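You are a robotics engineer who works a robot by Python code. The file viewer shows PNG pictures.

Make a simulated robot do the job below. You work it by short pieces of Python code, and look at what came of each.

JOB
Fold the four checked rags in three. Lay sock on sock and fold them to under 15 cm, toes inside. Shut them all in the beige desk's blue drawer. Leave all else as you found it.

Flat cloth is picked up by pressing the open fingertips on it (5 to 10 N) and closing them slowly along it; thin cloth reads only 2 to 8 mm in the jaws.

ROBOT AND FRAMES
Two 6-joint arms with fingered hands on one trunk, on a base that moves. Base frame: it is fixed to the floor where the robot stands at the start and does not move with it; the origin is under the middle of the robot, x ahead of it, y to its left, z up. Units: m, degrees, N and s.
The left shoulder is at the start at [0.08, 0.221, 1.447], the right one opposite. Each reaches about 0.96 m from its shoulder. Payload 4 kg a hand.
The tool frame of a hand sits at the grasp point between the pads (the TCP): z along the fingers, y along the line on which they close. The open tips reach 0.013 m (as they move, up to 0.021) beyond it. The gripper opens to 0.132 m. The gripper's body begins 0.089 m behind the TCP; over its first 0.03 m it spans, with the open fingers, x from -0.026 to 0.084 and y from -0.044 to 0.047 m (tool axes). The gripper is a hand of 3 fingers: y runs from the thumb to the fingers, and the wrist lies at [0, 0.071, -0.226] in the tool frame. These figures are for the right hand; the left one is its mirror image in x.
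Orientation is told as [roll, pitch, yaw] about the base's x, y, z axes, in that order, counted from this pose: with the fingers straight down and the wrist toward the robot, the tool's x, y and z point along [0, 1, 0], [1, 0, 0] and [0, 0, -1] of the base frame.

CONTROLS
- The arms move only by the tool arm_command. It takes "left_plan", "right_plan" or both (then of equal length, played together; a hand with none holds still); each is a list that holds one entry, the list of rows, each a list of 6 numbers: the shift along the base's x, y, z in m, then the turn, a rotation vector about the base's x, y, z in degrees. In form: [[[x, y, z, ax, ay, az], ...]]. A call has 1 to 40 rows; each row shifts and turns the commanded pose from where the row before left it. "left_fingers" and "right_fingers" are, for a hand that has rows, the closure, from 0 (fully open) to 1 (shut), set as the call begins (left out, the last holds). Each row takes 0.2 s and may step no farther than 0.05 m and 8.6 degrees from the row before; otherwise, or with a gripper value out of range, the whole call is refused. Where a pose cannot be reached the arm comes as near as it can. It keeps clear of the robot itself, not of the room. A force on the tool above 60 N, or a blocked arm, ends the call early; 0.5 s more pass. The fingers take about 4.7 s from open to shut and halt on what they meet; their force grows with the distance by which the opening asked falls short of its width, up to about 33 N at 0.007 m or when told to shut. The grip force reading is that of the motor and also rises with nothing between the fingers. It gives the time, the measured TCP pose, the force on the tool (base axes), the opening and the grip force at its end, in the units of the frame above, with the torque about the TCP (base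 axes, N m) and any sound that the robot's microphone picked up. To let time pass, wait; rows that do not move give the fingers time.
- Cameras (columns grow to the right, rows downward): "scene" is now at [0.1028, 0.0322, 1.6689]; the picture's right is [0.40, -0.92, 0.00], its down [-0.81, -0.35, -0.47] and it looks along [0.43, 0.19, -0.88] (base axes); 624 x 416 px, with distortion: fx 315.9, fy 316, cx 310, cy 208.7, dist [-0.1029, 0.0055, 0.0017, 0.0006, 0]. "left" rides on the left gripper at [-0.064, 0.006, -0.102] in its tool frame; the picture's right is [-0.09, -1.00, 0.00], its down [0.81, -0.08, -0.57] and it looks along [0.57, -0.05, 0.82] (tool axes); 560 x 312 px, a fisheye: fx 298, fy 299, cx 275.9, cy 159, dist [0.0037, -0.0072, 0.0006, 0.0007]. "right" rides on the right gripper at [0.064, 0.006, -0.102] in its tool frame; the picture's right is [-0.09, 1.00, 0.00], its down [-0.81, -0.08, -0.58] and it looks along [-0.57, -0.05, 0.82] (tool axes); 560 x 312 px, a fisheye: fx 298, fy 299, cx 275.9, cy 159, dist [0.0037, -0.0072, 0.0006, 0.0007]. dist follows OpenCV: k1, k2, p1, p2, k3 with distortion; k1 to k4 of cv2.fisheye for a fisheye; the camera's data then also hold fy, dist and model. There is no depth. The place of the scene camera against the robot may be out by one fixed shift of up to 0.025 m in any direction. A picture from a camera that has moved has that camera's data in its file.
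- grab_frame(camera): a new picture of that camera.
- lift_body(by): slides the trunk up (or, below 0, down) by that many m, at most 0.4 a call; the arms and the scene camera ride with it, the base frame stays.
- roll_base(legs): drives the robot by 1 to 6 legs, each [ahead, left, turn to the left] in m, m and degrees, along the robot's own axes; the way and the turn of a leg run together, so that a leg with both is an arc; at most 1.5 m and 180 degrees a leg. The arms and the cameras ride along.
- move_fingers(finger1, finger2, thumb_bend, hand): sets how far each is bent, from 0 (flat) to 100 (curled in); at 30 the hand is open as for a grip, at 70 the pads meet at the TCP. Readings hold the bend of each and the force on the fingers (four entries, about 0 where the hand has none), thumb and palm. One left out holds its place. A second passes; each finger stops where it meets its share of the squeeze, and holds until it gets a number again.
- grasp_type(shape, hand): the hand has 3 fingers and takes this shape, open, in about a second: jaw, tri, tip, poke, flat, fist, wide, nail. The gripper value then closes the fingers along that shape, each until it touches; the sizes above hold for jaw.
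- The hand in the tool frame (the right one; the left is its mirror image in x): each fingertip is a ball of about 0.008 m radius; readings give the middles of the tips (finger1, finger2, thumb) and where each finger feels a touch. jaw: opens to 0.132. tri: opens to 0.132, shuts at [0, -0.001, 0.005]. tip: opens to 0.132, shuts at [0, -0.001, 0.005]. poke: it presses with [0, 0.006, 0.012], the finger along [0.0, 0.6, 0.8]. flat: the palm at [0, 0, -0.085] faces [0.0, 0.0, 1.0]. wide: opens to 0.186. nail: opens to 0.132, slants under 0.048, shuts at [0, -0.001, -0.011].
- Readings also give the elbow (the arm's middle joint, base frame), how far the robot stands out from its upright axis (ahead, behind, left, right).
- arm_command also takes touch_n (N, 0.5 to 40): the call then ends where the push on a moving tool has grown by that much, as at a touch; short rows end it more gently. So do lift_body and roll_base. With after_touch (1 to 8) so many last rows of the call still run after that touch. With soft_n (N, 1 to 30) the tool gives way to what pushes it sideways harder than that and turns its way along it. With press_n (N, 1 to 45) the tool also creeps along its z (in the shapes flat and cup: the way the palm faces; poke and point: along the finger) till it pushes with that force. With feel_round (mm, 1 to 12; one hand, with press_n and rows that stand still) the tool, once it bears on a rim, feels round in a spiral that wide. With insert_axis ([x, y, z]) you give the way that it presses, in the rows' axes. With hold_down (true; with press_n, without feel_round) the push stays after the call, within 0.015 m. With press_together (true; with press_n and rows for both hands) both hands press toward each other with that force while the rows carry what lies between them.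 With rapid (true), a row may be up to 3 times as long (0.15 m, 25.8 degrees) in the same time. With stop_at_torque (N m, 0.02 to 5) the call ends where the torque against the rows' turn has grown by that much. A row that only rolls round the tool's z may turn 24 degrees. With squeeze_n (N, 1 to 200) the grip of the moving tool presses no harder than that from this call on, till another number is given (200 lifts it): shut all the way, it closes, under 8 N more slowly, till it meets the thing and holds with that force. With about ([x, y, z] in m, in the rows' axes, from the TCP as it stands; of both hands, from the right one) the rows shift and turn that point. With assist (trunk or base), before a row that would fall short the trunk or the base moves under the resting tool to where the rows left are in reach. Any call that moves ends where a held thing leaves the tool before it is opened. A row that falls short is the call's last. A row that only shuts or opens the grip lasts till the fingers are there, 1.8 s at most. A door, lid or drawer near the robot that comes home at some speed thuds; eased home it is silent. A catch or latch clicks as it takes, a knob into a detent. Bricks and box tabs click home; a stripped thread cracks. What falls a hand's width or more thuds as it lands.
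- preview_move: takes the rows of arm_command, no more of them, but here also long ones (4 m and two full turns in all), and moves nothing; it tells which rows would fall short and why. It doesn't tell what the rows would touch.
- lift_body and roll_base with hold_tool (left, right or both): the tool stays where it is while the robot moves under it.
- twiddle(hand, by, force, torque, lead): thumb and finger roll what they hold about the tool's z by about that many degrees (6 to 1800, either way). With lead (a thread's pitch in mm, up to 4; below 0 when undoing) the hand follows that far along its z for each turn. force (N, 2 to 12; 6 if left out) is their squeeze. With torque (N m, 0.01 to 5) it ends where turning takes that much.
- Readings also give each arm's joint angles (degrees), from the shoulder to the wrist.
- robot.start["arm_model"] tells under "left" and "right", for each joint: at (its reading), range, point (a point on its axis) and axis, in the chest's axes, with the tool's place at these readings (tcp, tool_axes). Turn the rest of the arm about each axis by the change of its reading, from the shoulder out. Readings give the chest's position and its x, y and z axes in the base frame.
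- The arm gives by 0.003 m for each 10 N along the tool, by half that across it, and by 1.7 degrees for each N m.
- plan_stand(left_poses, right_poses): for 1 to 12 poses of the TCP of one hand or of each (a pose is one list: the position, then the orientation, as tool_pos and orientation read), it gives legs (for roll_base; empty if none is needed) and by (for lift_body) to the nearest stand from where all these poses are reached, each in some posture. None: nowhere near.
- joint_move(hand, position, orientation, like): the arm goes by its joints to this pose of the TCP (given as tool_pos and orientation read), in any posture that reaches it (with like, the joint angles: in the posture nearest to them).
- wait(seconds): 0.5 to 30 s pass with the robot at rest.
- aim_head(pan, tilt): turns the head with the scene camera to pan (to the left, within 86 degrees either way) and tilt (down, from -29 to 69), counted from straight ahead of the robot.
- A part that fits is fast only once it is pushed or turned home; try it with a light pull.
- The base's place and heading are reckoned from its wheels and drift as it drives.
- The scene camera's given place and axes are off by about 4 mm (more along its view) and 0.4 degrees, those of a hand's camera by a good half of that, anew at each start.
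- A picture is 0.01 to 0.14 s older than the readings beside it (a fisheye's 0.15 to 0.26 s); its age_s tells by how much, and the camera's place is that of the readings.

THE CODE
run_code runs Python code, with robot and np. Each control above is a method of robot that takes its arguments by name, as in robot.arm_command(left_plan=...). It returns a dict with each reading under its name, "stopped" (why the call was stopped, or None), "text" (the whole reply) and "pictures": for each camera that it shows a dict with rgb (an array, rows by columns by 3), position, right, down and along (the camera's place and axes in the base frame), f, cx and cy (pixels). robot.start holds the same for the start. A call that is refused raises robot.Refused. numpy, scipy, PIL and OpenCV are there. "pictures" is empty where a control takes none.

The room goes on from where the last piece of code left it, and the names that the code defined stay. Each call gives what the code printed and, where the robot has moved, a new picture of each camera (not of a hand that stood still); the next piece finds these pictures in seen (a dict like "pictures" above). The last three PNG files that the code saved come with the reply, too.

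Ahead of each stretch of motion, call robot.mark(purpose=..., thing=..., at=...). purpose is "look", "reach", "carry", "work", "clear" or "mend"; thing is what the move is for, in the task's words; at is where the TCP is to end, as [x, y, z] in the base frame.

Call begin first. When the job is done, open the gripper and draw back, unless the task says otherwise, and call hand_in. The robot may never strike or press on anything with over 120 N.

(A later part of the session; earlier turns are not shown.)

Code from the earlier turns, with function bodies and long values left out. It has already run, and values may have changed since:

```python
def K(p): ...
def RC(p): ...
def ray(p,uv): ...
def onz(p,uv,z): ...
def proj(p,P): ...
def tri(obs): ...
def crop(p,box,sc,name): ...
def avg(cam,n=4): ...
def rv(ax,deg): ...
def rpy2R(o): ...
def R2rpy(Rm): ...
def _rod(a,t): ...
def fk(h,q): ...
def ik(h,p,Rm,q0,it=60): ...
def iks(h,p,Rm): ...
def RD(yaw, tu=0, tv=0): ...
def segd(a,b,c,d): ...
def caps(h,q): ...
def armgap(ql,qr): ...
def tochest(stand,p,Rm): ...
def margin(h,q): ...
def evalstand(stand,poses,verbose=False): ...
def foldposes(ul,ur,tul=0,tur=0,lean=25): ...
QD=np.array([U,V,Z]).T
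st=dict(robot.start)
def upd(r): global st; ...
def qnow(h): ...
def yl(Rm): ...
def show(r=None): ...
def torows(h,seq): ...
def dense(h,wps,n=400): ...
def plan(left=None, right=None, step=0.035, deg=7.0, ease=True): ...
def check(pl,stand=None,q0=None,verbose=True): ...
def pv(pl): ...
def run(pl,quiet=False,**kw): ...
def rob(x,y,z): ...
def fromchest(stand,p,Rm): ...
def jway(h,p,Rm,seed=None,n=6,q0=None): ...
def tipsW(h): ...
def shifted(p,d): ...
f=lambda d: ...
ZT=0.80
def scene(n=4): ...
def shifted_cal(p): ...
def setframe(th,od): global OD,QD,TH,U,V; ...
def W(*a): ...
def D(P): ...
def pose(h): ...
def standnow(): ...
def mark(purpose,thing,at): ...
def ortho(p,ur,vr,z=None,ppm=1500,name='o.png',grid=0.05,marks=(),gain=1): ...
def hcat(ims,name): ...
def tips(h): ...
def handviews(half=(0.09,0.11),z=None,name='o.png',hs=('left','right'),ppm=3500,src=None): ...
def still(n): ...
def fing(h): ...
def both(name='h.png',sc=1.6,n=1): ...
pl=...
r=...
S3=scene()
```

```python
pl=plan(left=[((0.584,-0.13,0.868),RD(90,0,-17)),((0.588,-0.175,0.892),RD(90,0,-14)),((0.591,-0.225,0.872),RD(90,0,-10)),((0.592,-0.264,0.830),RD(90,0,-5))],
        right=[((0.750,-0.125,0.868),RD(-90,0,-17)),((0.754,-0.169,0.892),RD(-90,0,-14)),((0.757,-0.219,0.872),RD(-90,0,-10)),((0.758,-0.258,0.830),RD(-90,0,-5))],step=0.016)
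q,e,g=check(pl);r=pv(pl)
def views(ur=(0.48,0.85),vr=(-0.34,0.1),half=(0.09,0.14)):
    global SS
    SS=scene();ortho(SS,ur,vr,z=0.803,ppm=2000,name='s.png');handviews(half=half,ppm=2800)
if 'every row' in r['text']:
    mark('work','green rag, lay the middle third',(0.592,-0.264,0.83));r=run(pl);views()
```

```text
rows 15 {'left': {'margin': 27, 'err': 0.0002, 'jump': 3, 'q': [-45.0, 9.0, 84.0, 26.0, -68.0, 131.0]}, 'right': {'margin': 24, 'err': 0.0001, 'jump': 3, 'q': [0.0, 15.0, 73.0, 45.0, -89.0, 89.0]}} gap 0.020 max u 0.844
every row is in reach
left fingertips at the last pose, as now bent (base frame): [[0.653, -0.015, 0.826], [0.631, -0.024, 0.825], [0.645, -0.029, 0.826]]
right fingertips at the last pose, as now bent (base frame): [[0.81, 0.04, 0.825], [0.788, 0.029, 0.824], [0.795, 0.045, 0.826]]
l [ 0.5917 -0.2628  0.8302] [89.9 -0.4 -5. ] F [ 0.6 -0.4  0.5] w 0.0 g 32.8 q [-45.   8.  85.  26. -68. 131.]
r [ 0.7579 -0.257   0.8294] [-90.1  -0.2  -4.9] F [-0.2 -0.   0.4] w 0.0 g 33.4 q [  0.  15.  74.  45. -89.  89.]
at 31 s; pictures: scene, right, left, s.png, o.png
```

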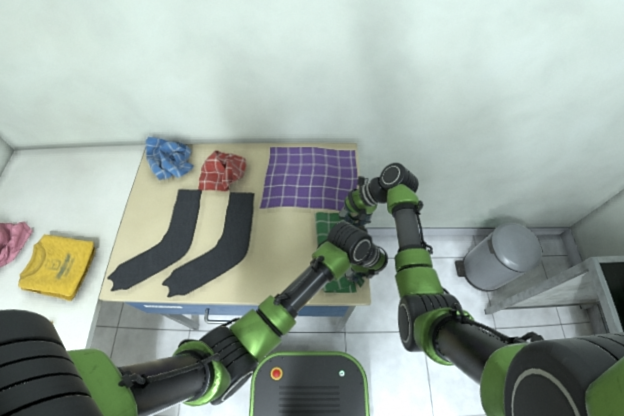

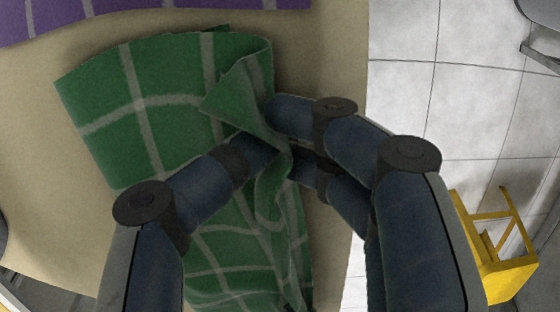

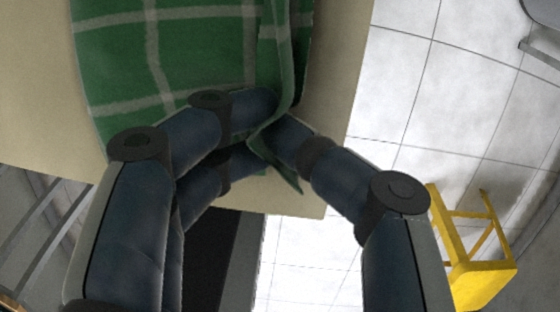

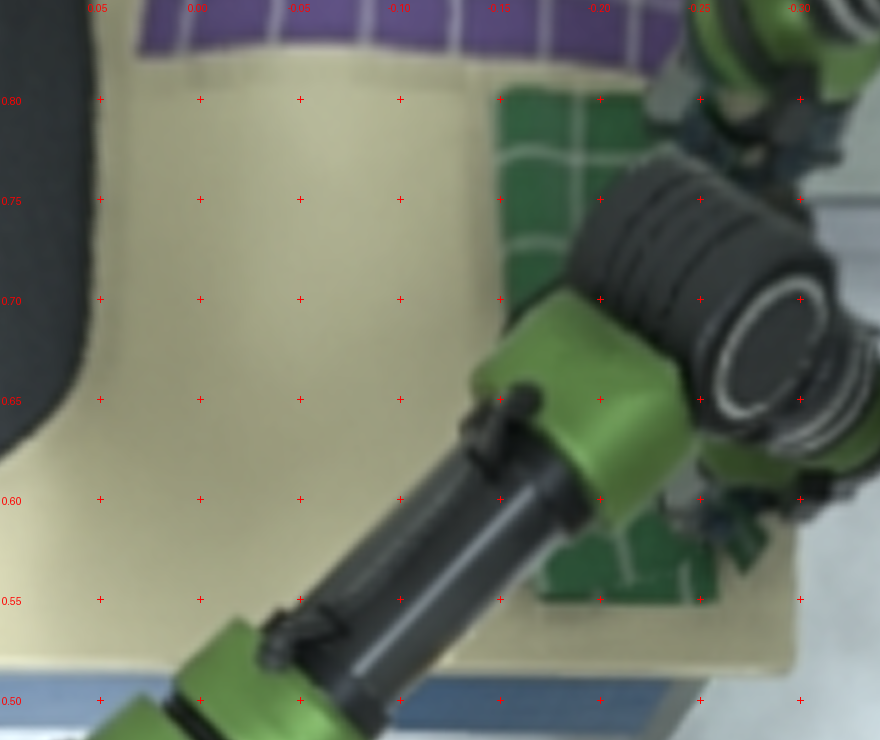

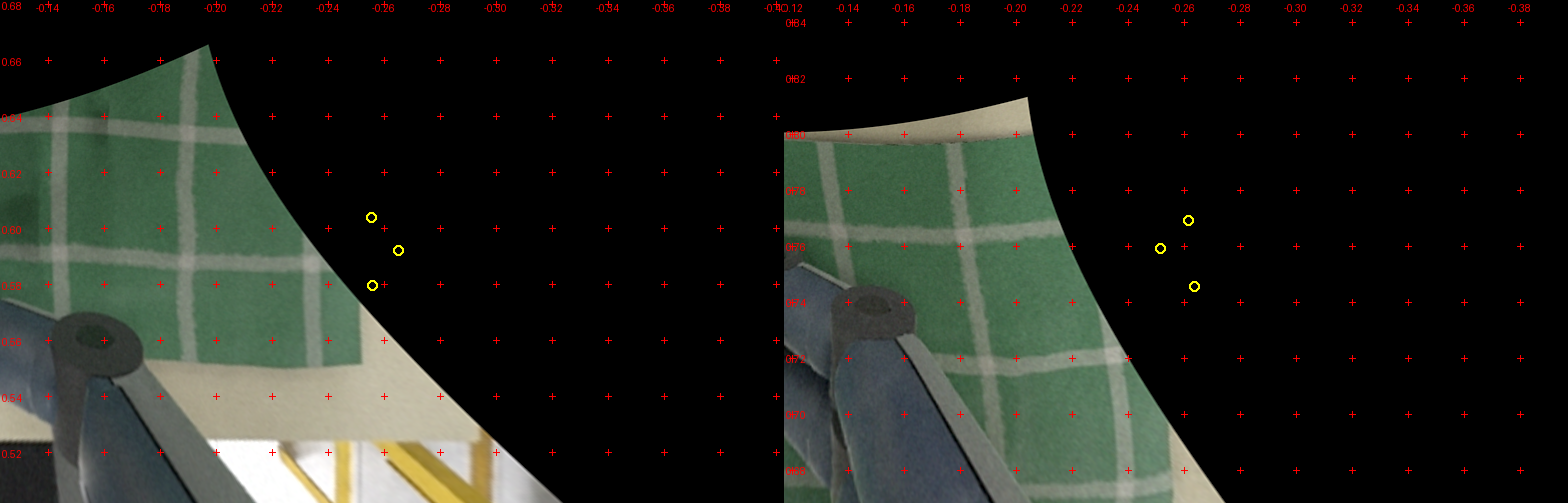

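```python
def handviews(half=(0.09,0.11),z=None,name='o.png',hs=('left','right'),ppm=3500,off=(0,0)):
    ims=[]
    for h in hs:
        p,_=pose(h);p=p+[off[0],off[1],0];c=avg(h,2)
        ims.append(ortho(c,(p[0]-half[0],p[0]+half[0]),(p[1]-half[1],p[1]+half[1]),z=z or ZT+0.003,name=None,ppm=ppm,marks=tips(h),grid=0.02,gain=1.3))
    hcat(ims,name)
handviews(half=(0.09,0.1),off=(0,0.04),z=0.805,ppm=4000)
```

```text
at 31 s; pictures: o.png
```

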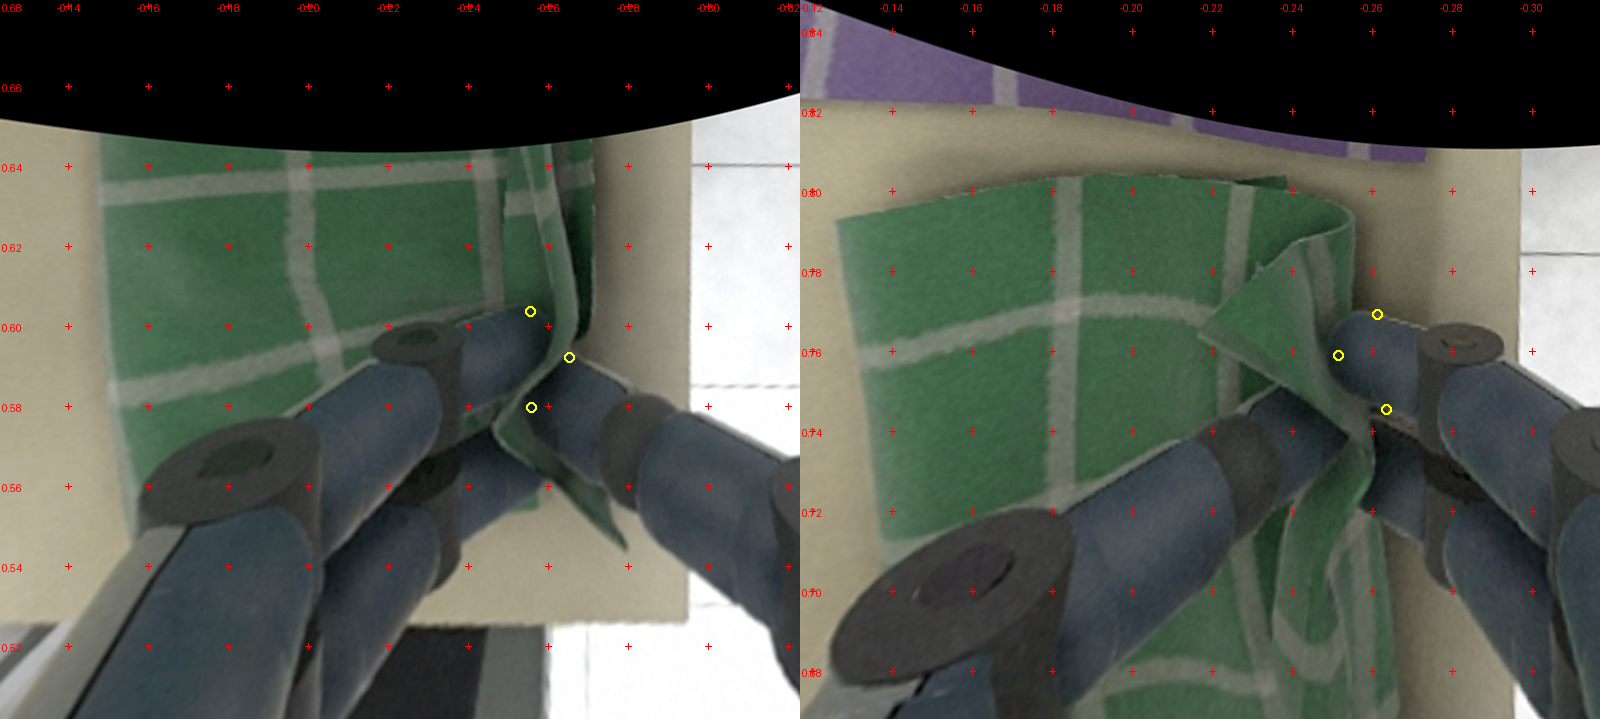

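```python
pl=plan(left=[((0.592,-0.245,0.832),RD(90,0,-2)),((0.592,-0.228,0.822),RD(90,0,0))],
        right=[((0.760,-0.237,0.832),RD(-90,0,-2)),((0.762,-0.218,0.822),RD(-90,0,0))],step=0.009)
q,e,g=check(pl)
mark('work','green rag, lay the top third',(0.592,-0.2,0.82));r=run(pl)
def drow(du=0,dv=0,dz=0): return [float(x) for x in QD@np.array([du,dv,dz])]+[0,0,0]
rows=[drow()]*2+[drow(dv=0.003)]*9+[drow()]
r=upd(robot.arm_command(left_plan=[rows],right_plan=[rows],press_n=2,left_fingers=0.6,right_fingers=0.6));show(r);print(st['clock']);both()
```

```text
rows 6 {'left': {'margin': 42, 'err': 0.0002, 'jump': 2, 'q': [-39.0, 3.0, 89.0, 33.0, -67.0, 123.0]}, 'right': {'margin': 26, 'err': 0.0002, 'jump': 2, 'q': [-7.0, 16.0, 71.0, 40.0, -84.0, 94.0]}} gap 0.024 max u 0.848
l [ 0.5925 -0.2279  0.8223] [90.   0.1 -0.2] F [2.9 0.2 1. ] w 0.0 g 32.8 q [-39.   3.  89.  32. -68. 124.]
r [ 0.7613 -0.2179  0.8229] [-89.9   0.2  -0.2] F [-2.9 -1.2  0.6] w 0.0 g 33.4 q [ -7.  16.  72.  40. -84.  94.]
l [ 0.5919 -0.201   0.8168] [89.9  0.2 -0. ] F [ 0.1 -0.9  1.8] w 0.0536 g 0.0 q [-36.   0.  91.  34. -69. 120.]
r [ 0.762  -0.1906  0.8156] [-90.    0.1  -0.3] F [ 0.2 -0.5  1. ] w 0.0529 g 0.1 q [-10.  17.  69.  40. -81.  95.]
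36.3
at 36 s; pictures: scene, right, left, h.png
```

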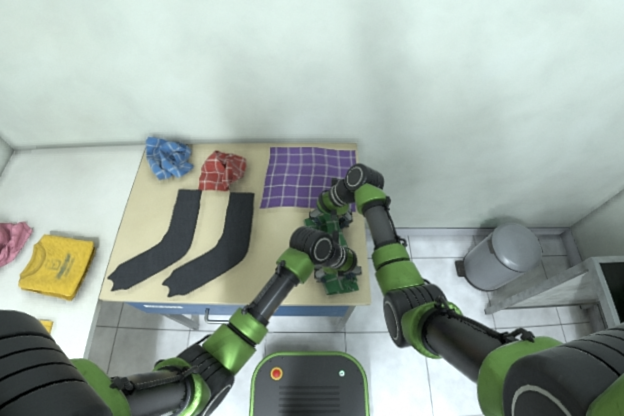

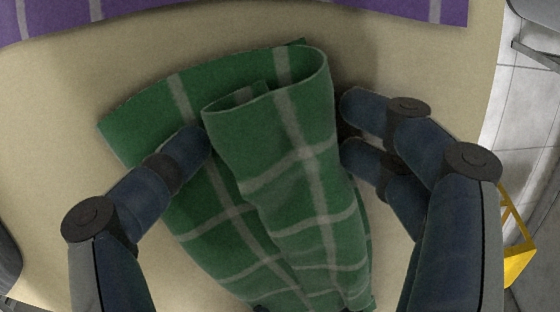

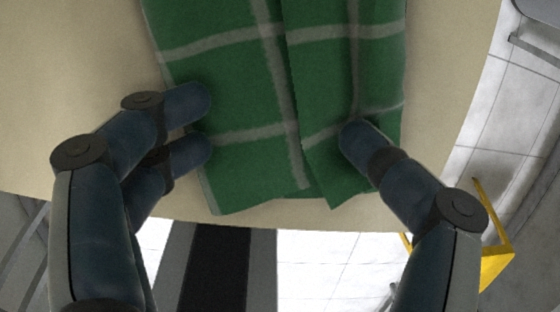

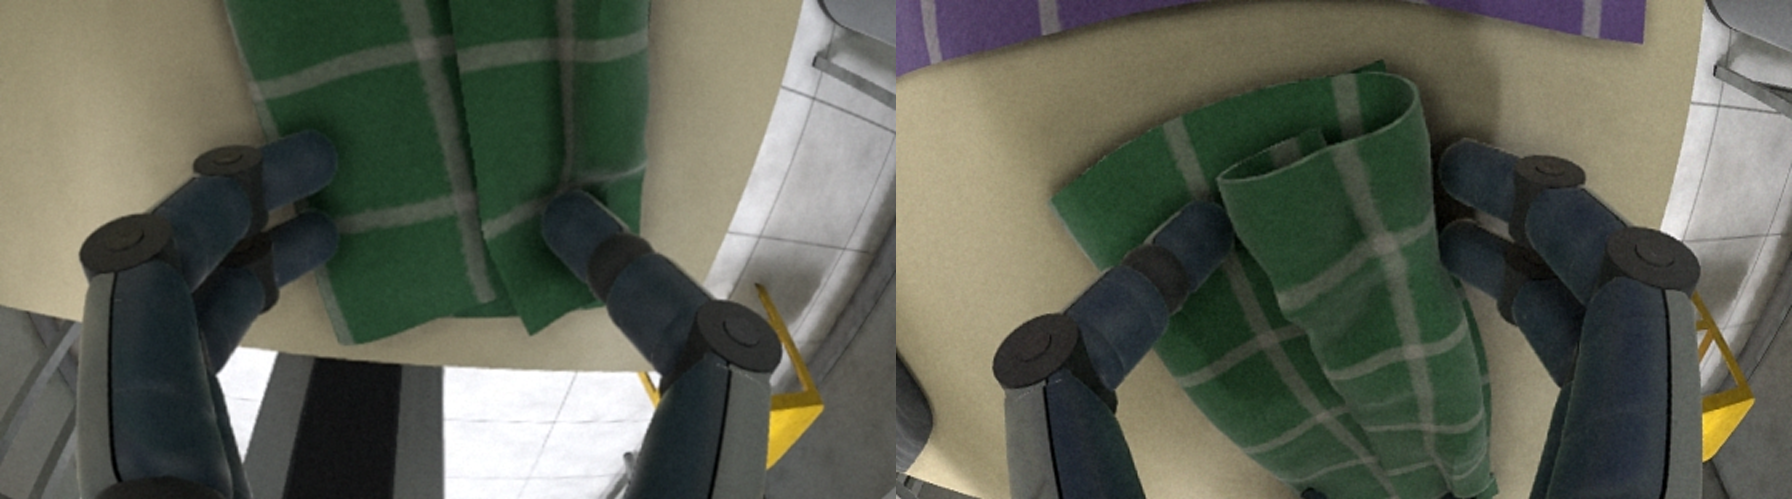

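```python
handviews(half=(0.09,0.1),z=0.805,ppm=4000,name='a.png')
pl=plan(left=[((0.59,-0.2,0.85),None),((0.575,-0.15,0.89),RD(90))],right=[((0.762,-0.19,0.85),None),((0.77,-0.2,0.90),RD(-90))],step=0.025)
q,e,g=check(pl)
mark('clear','green rag',(0.575,-0.15,0.89));r=run(pl);views()
```

```text
rows 6 {'left': {'margin': 33, 'err': 0.0001, 'jump': 4, 'q': [-31.0, -6.0, 110.0, 34.0, -82.0, 123.0]}, 'right': {'margin': 23, 'err': 0.0001, 'jump': 4, 'q': [-9.0, 18.0, 83.0, 39.0, -92.0, 103.0]}} gap 0.040 max u 0.856
l [ 0.5745 -0.1501  0.8891] [89.9  0.2 -0. ] F [ 0.4 -0.5 -0.1] w 0.0536 g 0.0 q [-31.  -6. 110.  34. -82. 123.]
r [ 0.7688 -0.2007  0.8988] [-89.9   0.1   0.2] F [-0.1  0.2 -0.2] w 0.0529 g 0.0 q [ -9.  18.  83.  39. -93. 103.]
at 39 s; pictures: scene, right, left, a.png, s.png, o.png
```

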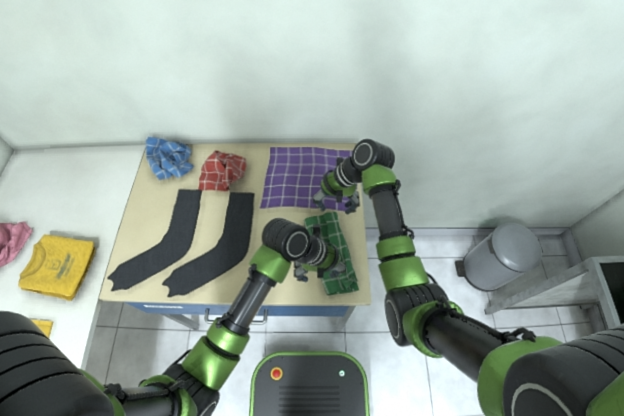

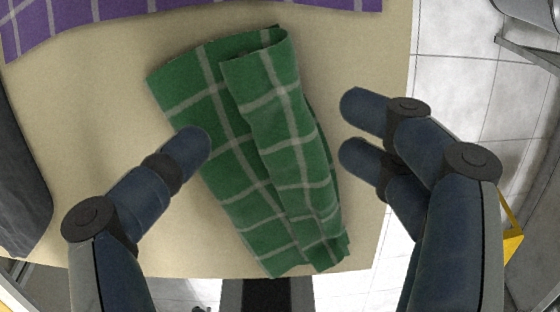

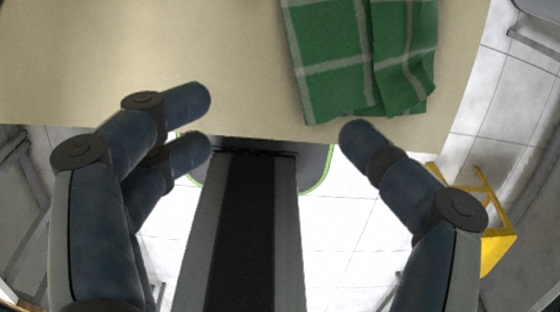

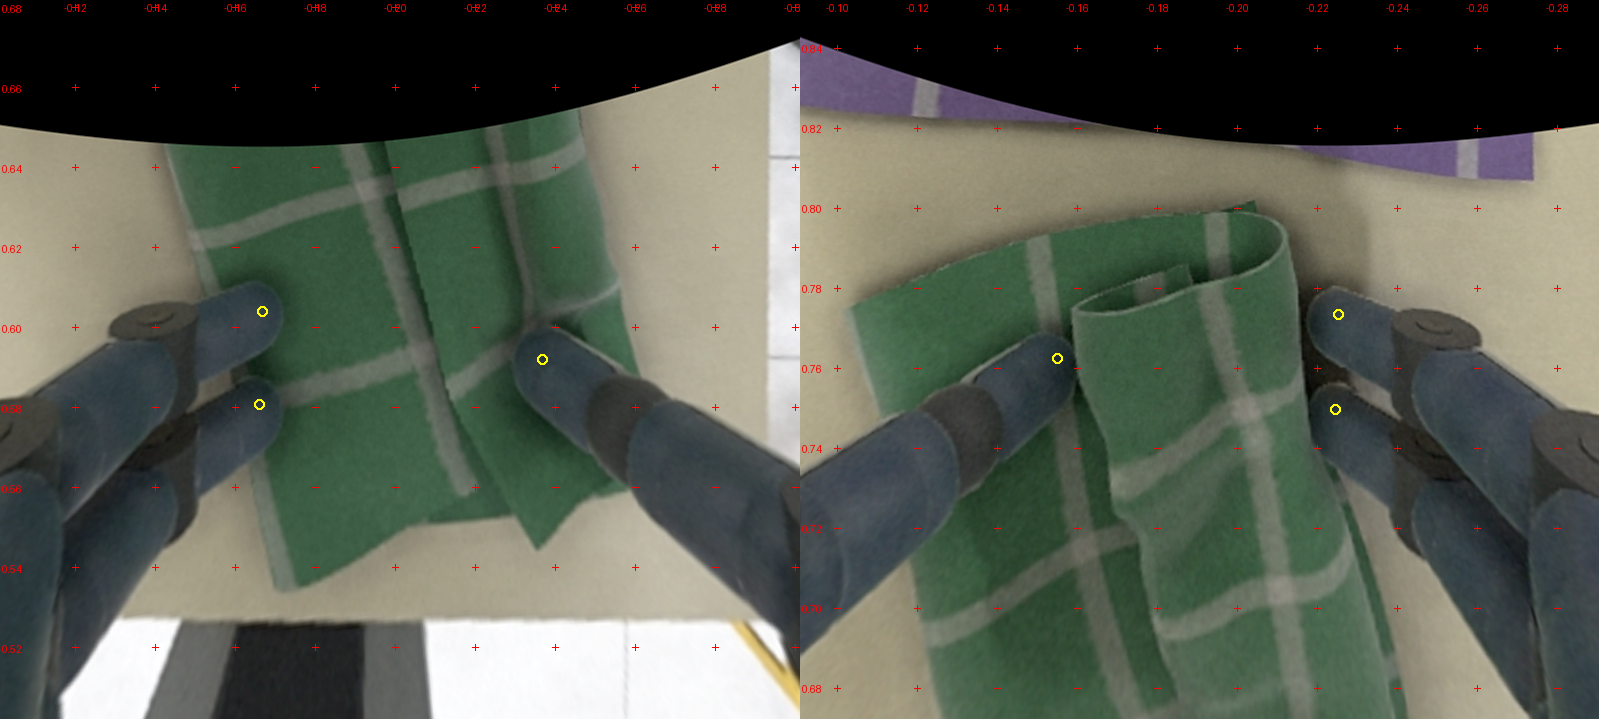

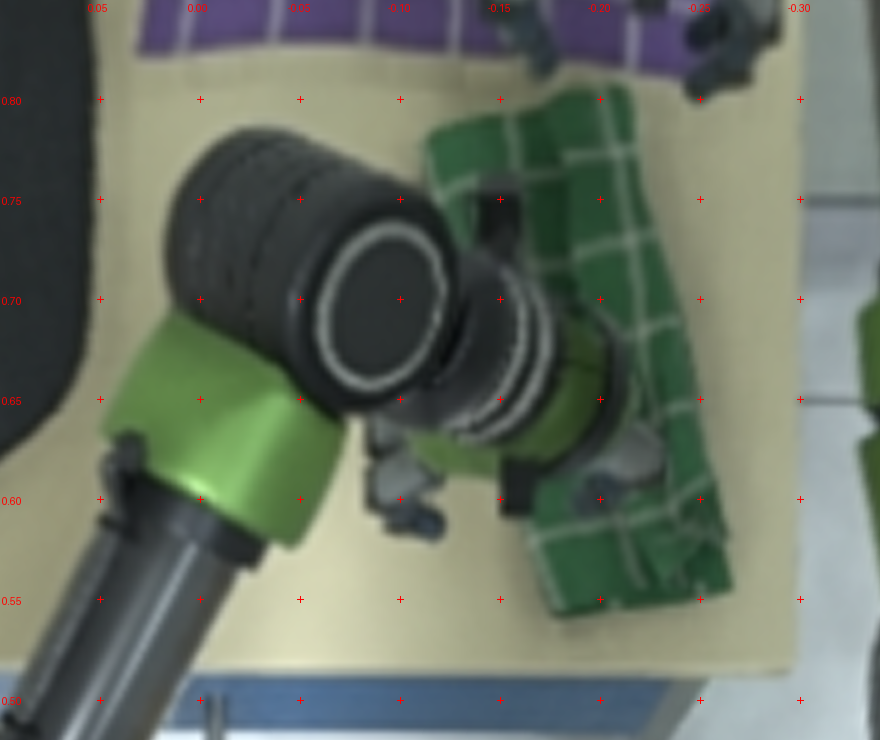

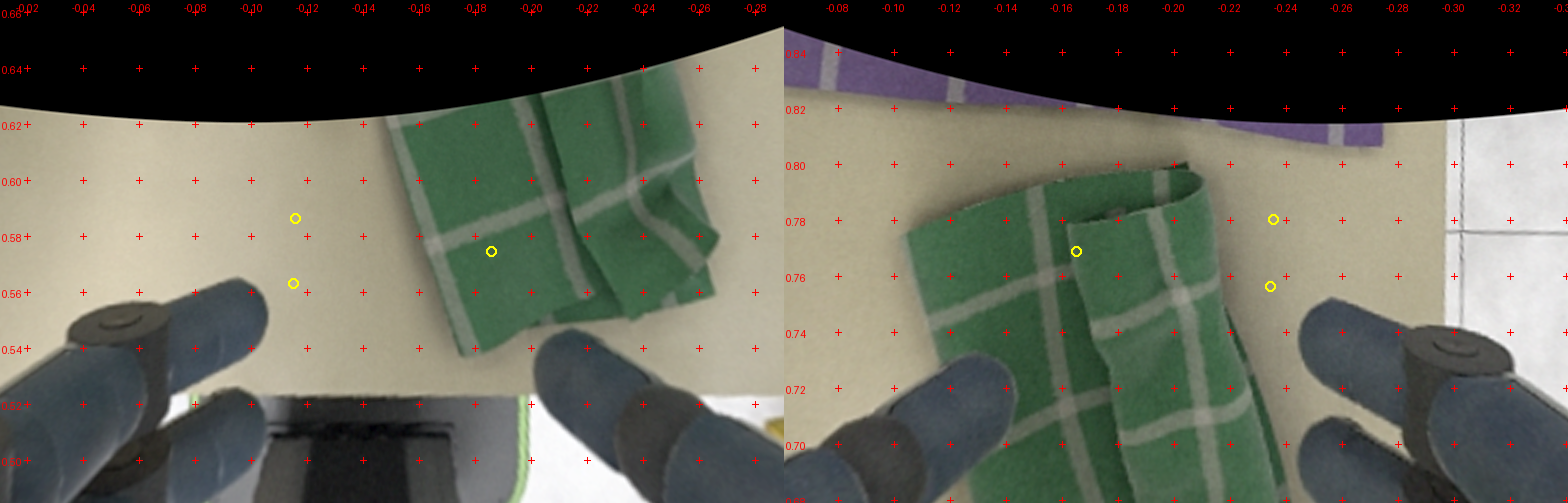

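```python
def RY(yaw,tu,tv,rot):
    # RD turned about the vertical by rot
    return rv([0,0,1],rot)@RD(yaw,tu,tv)
pl=plan(left=[((0.580,-0.168,0.86),RY(90,0,2,10)),((0.584,-0.176,0.83),RY(90,0,3,16))],right=[((0.752,-0.15,0.865),RY(-90,0,1,10)),((0.742,-0.128,0.83),RY(-90,0,1.5,16))],step=0.02,deg=4)
q,e,g=check(pl);r=pv(pl)
if 'every row' in r['text']:
    mark('mend','green rag, left crease',(0.584,-0.176,0.816));r=run(pl,left_fingers=0.8,right_fingers=0.8);handviews(half=(0.06,0.08),z=0.804,ppm=5000)
```

```text
rows 7 {'left': {'margin': 34, 'err': 0.0001, 'jump': 4, 'q': [-35.0, -6.0, 100.0, 30.0, -61.0, 134.0]}, 'right': {'margin': 23, 'err': 0.0002, 'jump': 3, 'q': [-18.0, 20.0, 68.0, 39.0, -87.0, 90.0]}} gap 0.035 max u 0.853
every row is in reach
left fingertips at the last pose, as now bent (base frame): [[0.594, 0.087, 0.823], [0.575, 0.072, 0.823], [0.628, 0.023, 0.828]]
right fingertips at the last pose, as now bent (base frame): [[0.767, 0.134, 0.826], [0.747, 0.12, 0.826], [0.714, 0.183, 0.825]]
l [ 0.5842 -0.1754  0.8303] [106.2  -0.9   2.9] F [-0.  -0.3  0.3] w 0.0267 g 0.1 q [-35.  -6. 100.  29. -61. 134.]
r [ 0.7423 -0.1276  0.8301] [-74.1  -0.6   1.5] F [ 0.1 -0.4  0.6] w 0.0265 g 0.0 q [-18.  19.  69.  38. -87.  90.]
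at 41 s; pictures: scene, right, left, o.png
```

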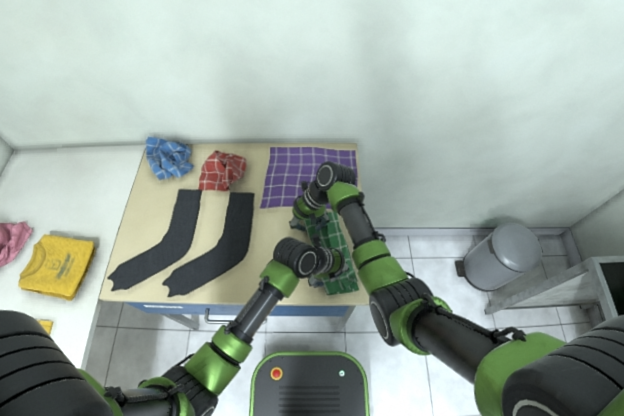

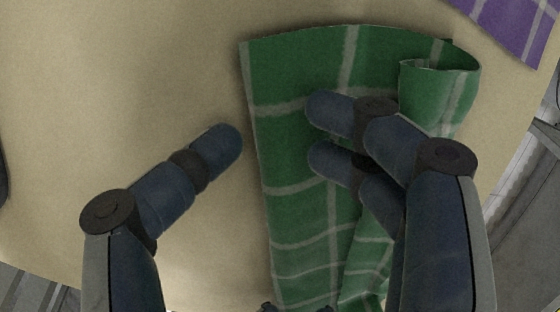

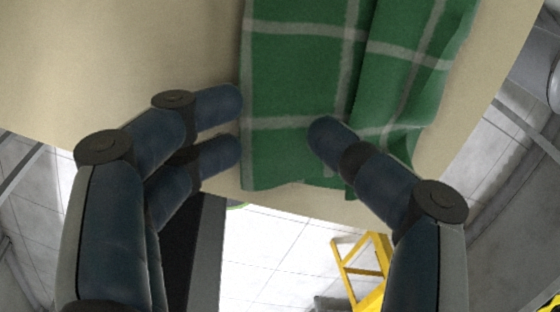

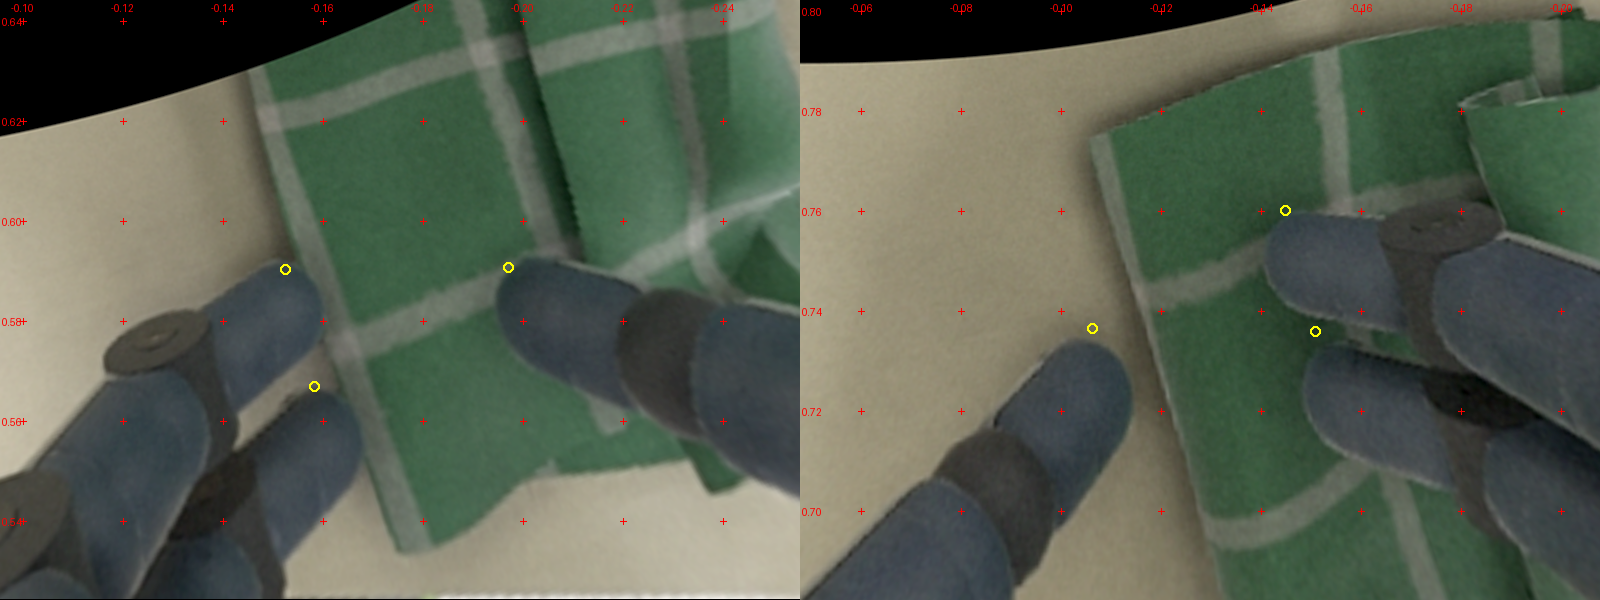

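```python
def press(hs=('left','right'),n=6,rows=7,first=-0.008):
    rr=[drow(dz=first)]+[drow()]*rows
    r=upd(robot.arm_command(**{h+'_plan':[rr] for h in hs},press_n=n));show(r);return r
def pinch(hs=('left','right'),n=6,rows=8,conv=0.003,shift=None,**kw):
    pl={}
    for h in hs:
        d=np.zeros(3)
        if len(hs)==2:
            o='left' if h=='right' else 'right';d=pose(o)[0]-pose(h)[0];d[2]=0;d*=conv/np.linalg.norm(d)
        s=np.zeros(3) if shift is None else np.array(shift[h] if isinstance(shift,dict) else shift,float)
        k=rows-2
        pl[h+'_plan']=[[drow(*(s/k+(d/2 if i>=k-2 else 0))) for i in range(k)]+[drow()]*2];pl[h+'_fingers']=1
    r=upd(robot.arm_command(**pl,press_n=n,**kw));show(r);return r
press();fing('left');fing('right');t0=st['clock'];pinch(rows=7);print(st['clock']-t0);both()
```

```text
l [ 0.5842 -0.1764  0.8152] [106.3  -0.8   2.7] F [-1.1  0.8  5.3] w 0.0271 g 0.0 q [-35.  -6.  97.  30. -59. 133.]
r [ 0.7424 -0.1272  0.8152] [-74.1  -0.6   1.4] F [-0.8 -1.1  6.2] w 0.0258 g 0.1 q [-18.  20.  66.  39. -85.  88.]
l tips [[-0.0122, 0.0207, 0.0055], [0.0118, 0.0216, 0.0053], [-0.0002, -0.0224, 0.0037]] ff [3.1, 1.7, 0.0, 0.0, 0.0, 0.1] bend [62.0, 62.0, 62.0]
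r tips [[0.0125, 0.0212, 0.0052], [-0.0124, 0.0204, 0.0052], [0.0005, -0.0224, 0.0037]] ff [0.0, 0.0, 0.0, 0.1, 4.2, 0.1] bend [62.0, 62.0, 62.0]
l [ 0.5873 -0.1759  0.8138] [106.3  -1.    3. ] F [-0.7 -0.6  6.7] w 0.0 g 33.0 q [-34.  -6.  96.  30. -58. 132.]
r [ 0.7408 -0.128   0.8156] [-74.1  -0.7   1.4] F [1.  0.3 5.4] w 0.0 g 32.8 q [-18.  20.  66.  39. -85.  89.]
3.8999999999999986
at 49 s; pictures: scene, right, left, h.png
```

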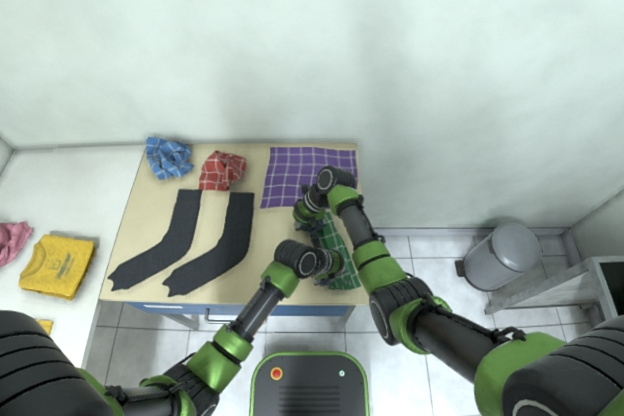

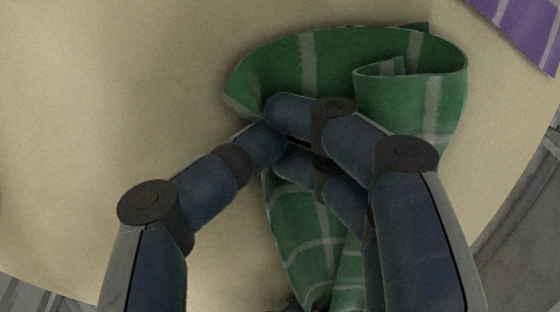

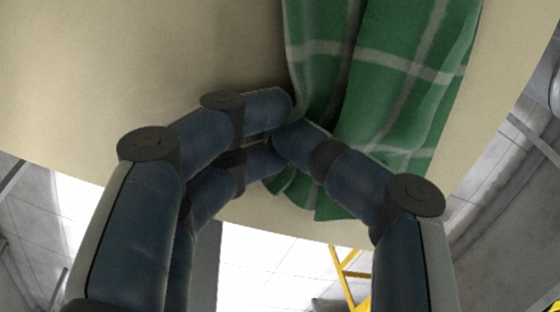

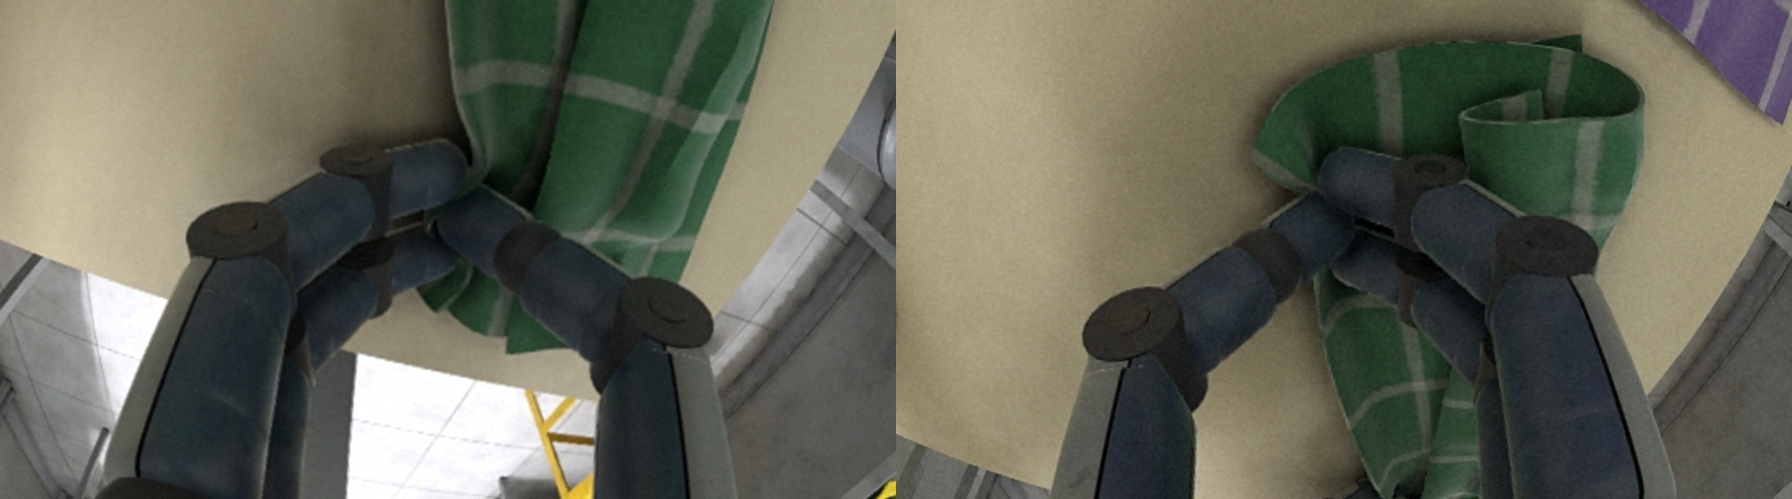

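```python
pl=plan(left=[((0.588,-0.18,0.865),RY(90,0,0,13))],right=[((0.745,-0.14,0.865),RY(-90,0,0,13))],step=0.012,deg=4)
mark('mend','green rag, lift it by the crease',(0.588,-0.24,1.02));r=run(pl);both()
```

```text
l [ 0.5884 -0.1795  0.8625] [103.    0.1  -0.2] F [ 0.1  0.3 -0.2] w 0.0 g 33.3 q [-36.  -4. 103.  27. -70. 136.]
r [ 0.7446 -0.1411  0.8623] [-76.9  -0.   -0. ] F [-0.1  0.  -0.8] w 0.0 g 33.0 q [-16.  18.  76.  40. -91.  95.]
at 52 s; pictures: scene, right, left, h.png
```

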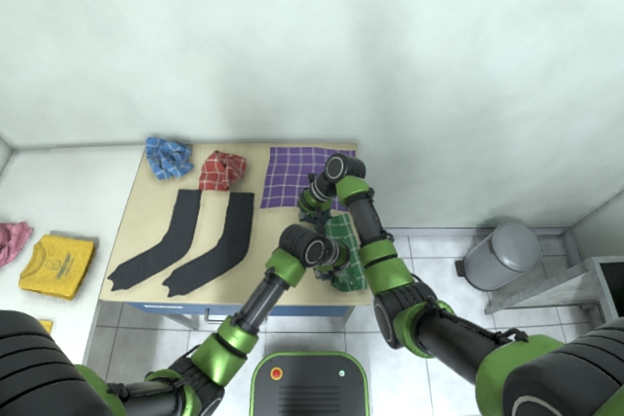

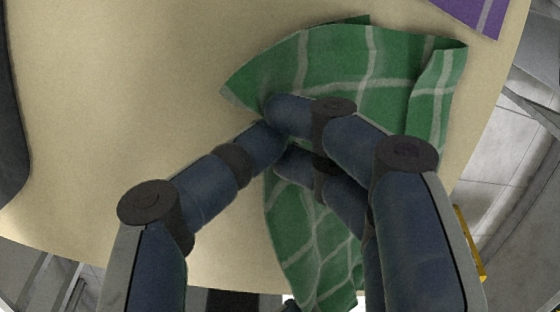

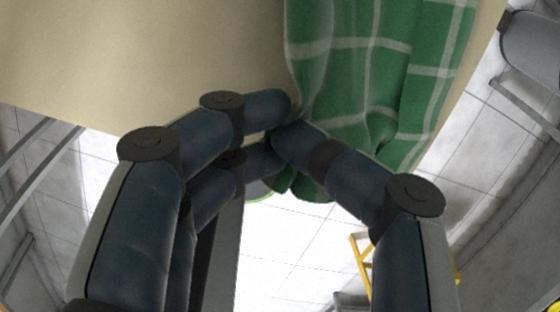

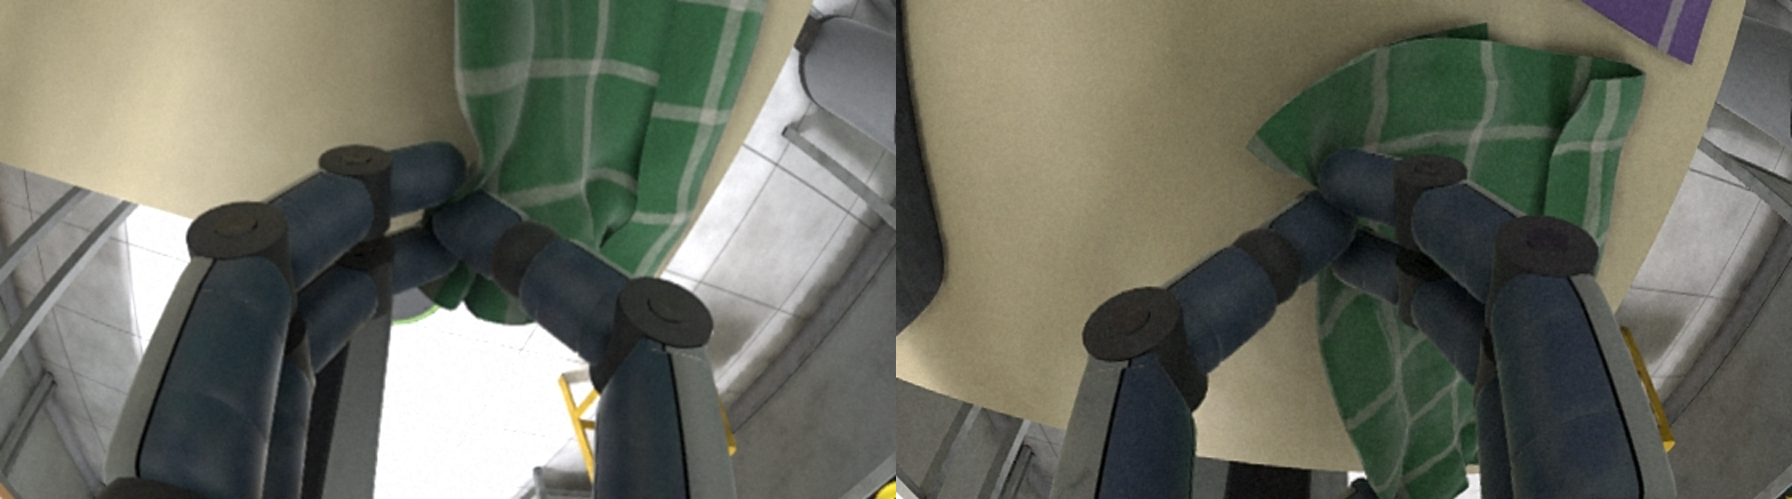

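```python
pl=plan(left=[((0.592,-0.205,0.93),RY(90,0,0,7)),((0.596,-0.255,1.025),RD(90))],right=[((0.753,-0.185,0.93),RY(-90,0,0,7)),((0.758,-0.255,1.025),RD(-90))],step=0.022,deg=4)
q,e,g=check(pl);r=pv(pl)
if 'every row' in r['text']:
    mark('mend','green rag, let it hang open',(0.596,-0.255,1.025));r=run(pl);both();crop(scene(),(280,150,420,310),7,'s.png')
```

```text
rows 11 {'left': {'margin': 21, 'err': 0.0001, 'jump': 3, 'q': [-42.0, 12.0, 112.0, 29.0, -94.0, 142.0]}, 'right': {'margin': 3, 'err': 0.0001, 'jump': 3, 'q': [-2.0, 20.0, 101.0, 44.0, -112.0, 113.0]}} gap -0.018 max u 0.844
left hand would fall short: row 9, 11 (row 9: the arm would meet the other arm; short by 0.013 m and 1.0 degrees; the last pose is in reach with the trunk moved by -0.15 m; with assist the robot looks for a place from which the rows are in reach)
left fingertips at the last pose, as now bent (base frame): [[0.656, -0.012, 1.021], [0.634, -0.021, 1.021], [0.648, -0.024, 1.023]]
right fingertips at the last pose, as now bent (base frame): [[0.809, 0.042, 1.02], [0.786, 0.033, 1.02], [0.794, 0.046, 1.021]]
at 52 s; pictures: scene
```

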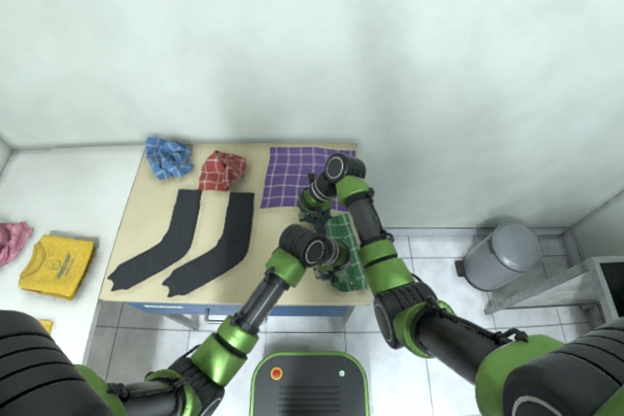

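```python
pl=plan(left=[((0.592,-0.205,0.93),RY(90,0,7,7)),((0.596,-0.255,1.025),RD(90,0,15))],right=[((0.753,-0.185,0.93),RY(-90,-2,-3,7)),((0.758,-0.255,1.025),RD(-90,-5,-6))],step=0.022,deg=4)
q,e,g=check(pl);r=pv(pl)
if 'every row' in r['text']:
    mark('mend','green rag, let it hang open',(0.596,-0.255,1.025));r=run(pl);both();crop(scene(),(280,150,420,310),7,'s.png')
```

```text
rows 11 {'left': {'margin': 31, 'err': 0.0002, 'jump': 2, 'q': [-36.0, 6.0, 116.0, 42.0, -84.0, 136.0]}, 'right': {'margin': 7, 'err': 0.0001, 'jump': 4, 'q': [0.0, 16.0, 104.0, 49.0, -108.0, 109.0]}} gap 0.026 max u 0.836
every row is in reach
left fingertips at the last pose, as now bent (base frame): [[0.656, -0.013, 1.02], [0.634, -0.022, 1.021], [0.648, -0.025, 1.025]]
right fingertips at the last pose, as now bent (base frame): [[0.809, 0.042, 1.021], [0.786, 0.034, 1.019], [0.794, 0.046, 1.021]]
l [ 0.5957 -0.2558  1.0247] [89.8 -0.1 15.1] F [ 0.  -0.2  0. ] w 0.0 g 33.0 q [-36.   6. 116.  42. -84. 136.]
r [ 0.757  -0.2553  1.0253] [-90.   -4.7  -6.2] F [ 0.1  0.4 -0.2] w 0.0 g 33.1 q [   1.   16.  105.   49. -108.  110.]
at 56 s; pictures: scene, right, left, h.png, s.png
```

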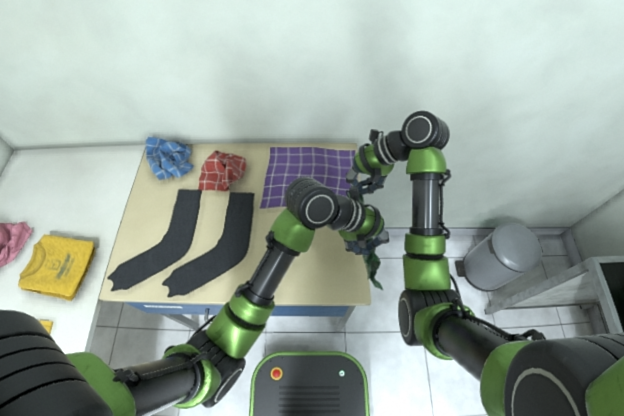

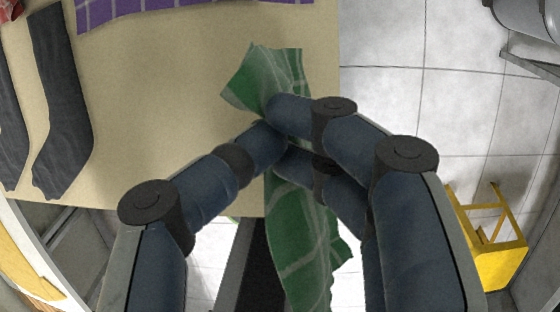

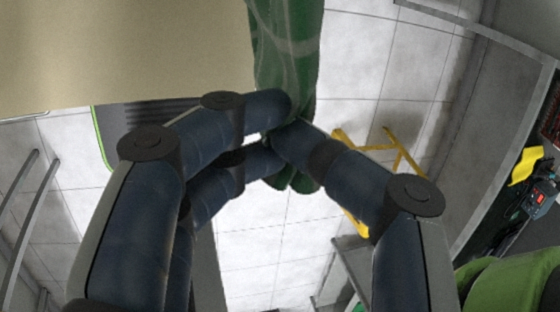

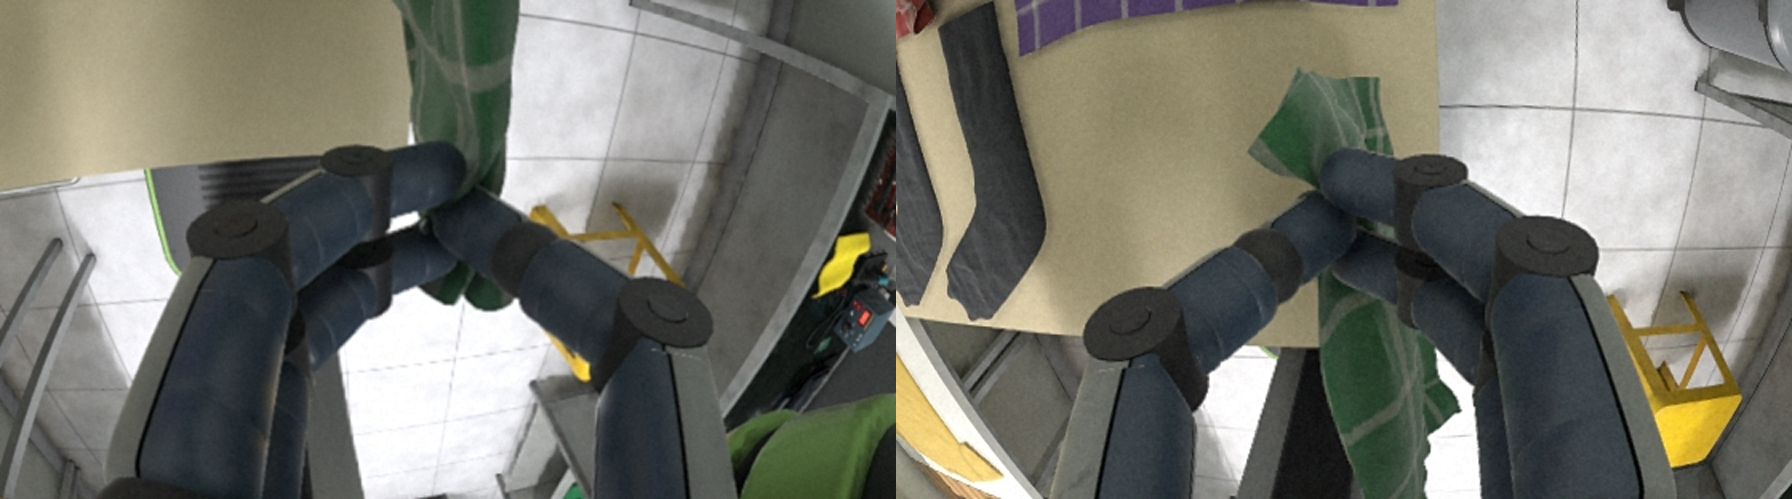

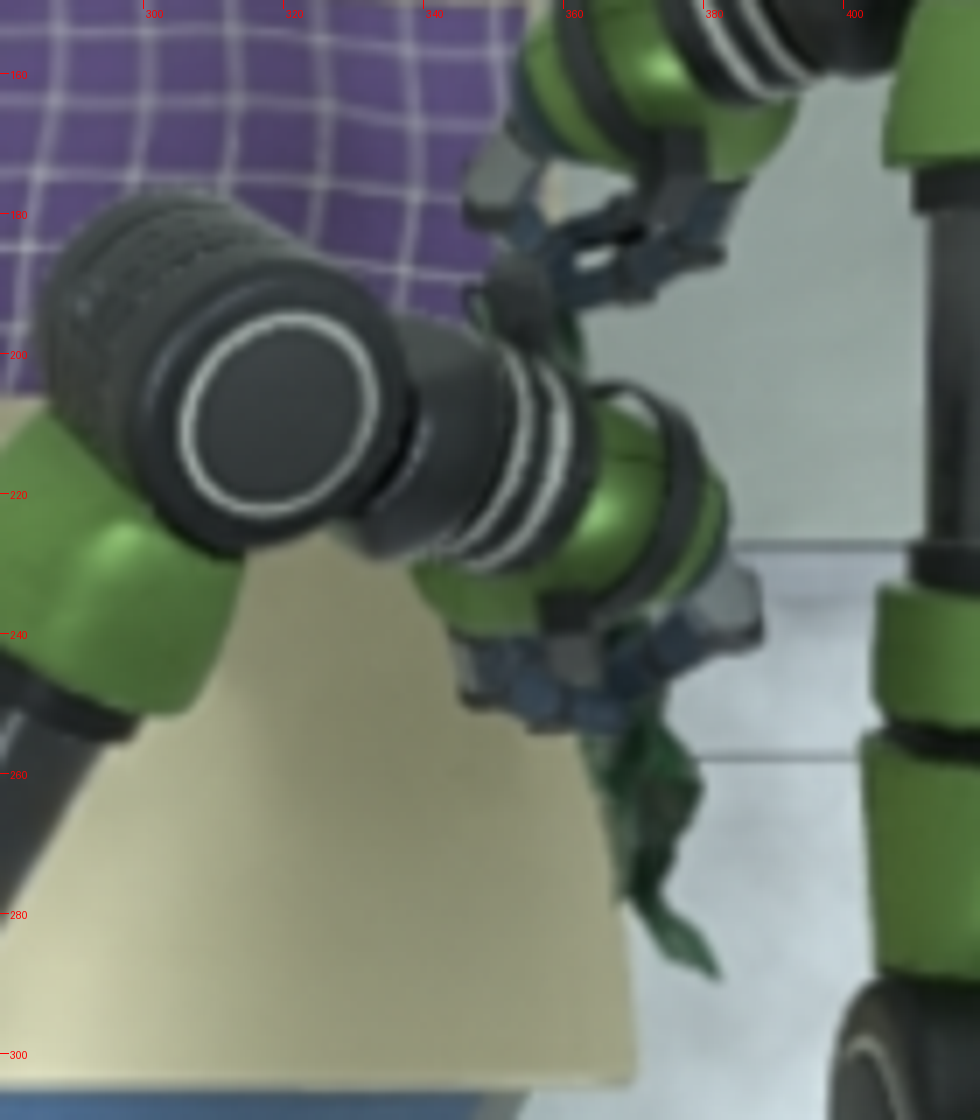

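```python
S4=scene();R4=avg('right',3);L4=avg('left',2)
crop(R4,(200,20,400,312),4,'r.png');crop(S4,(340,230,400,310),12,'s.png')
X,e=tri([(S4,(382,289)),(R4,(353,256))]);print(D(X),e)
for z in(0.8,0.82,0.84): print(D(onz(R4,[(302,48)],z)))
```

```text
[ 0.532  -0.3123  0.8893] [0.0009, 0.0009]
[[ 0.7578 -0.257   0.8   ]]
[[ 0.7611 -0.2579  0.82  ]]
[[ 0.7644 -0.2588  0.84  ]]
at 56 s; pictures: r.png, s.png
```

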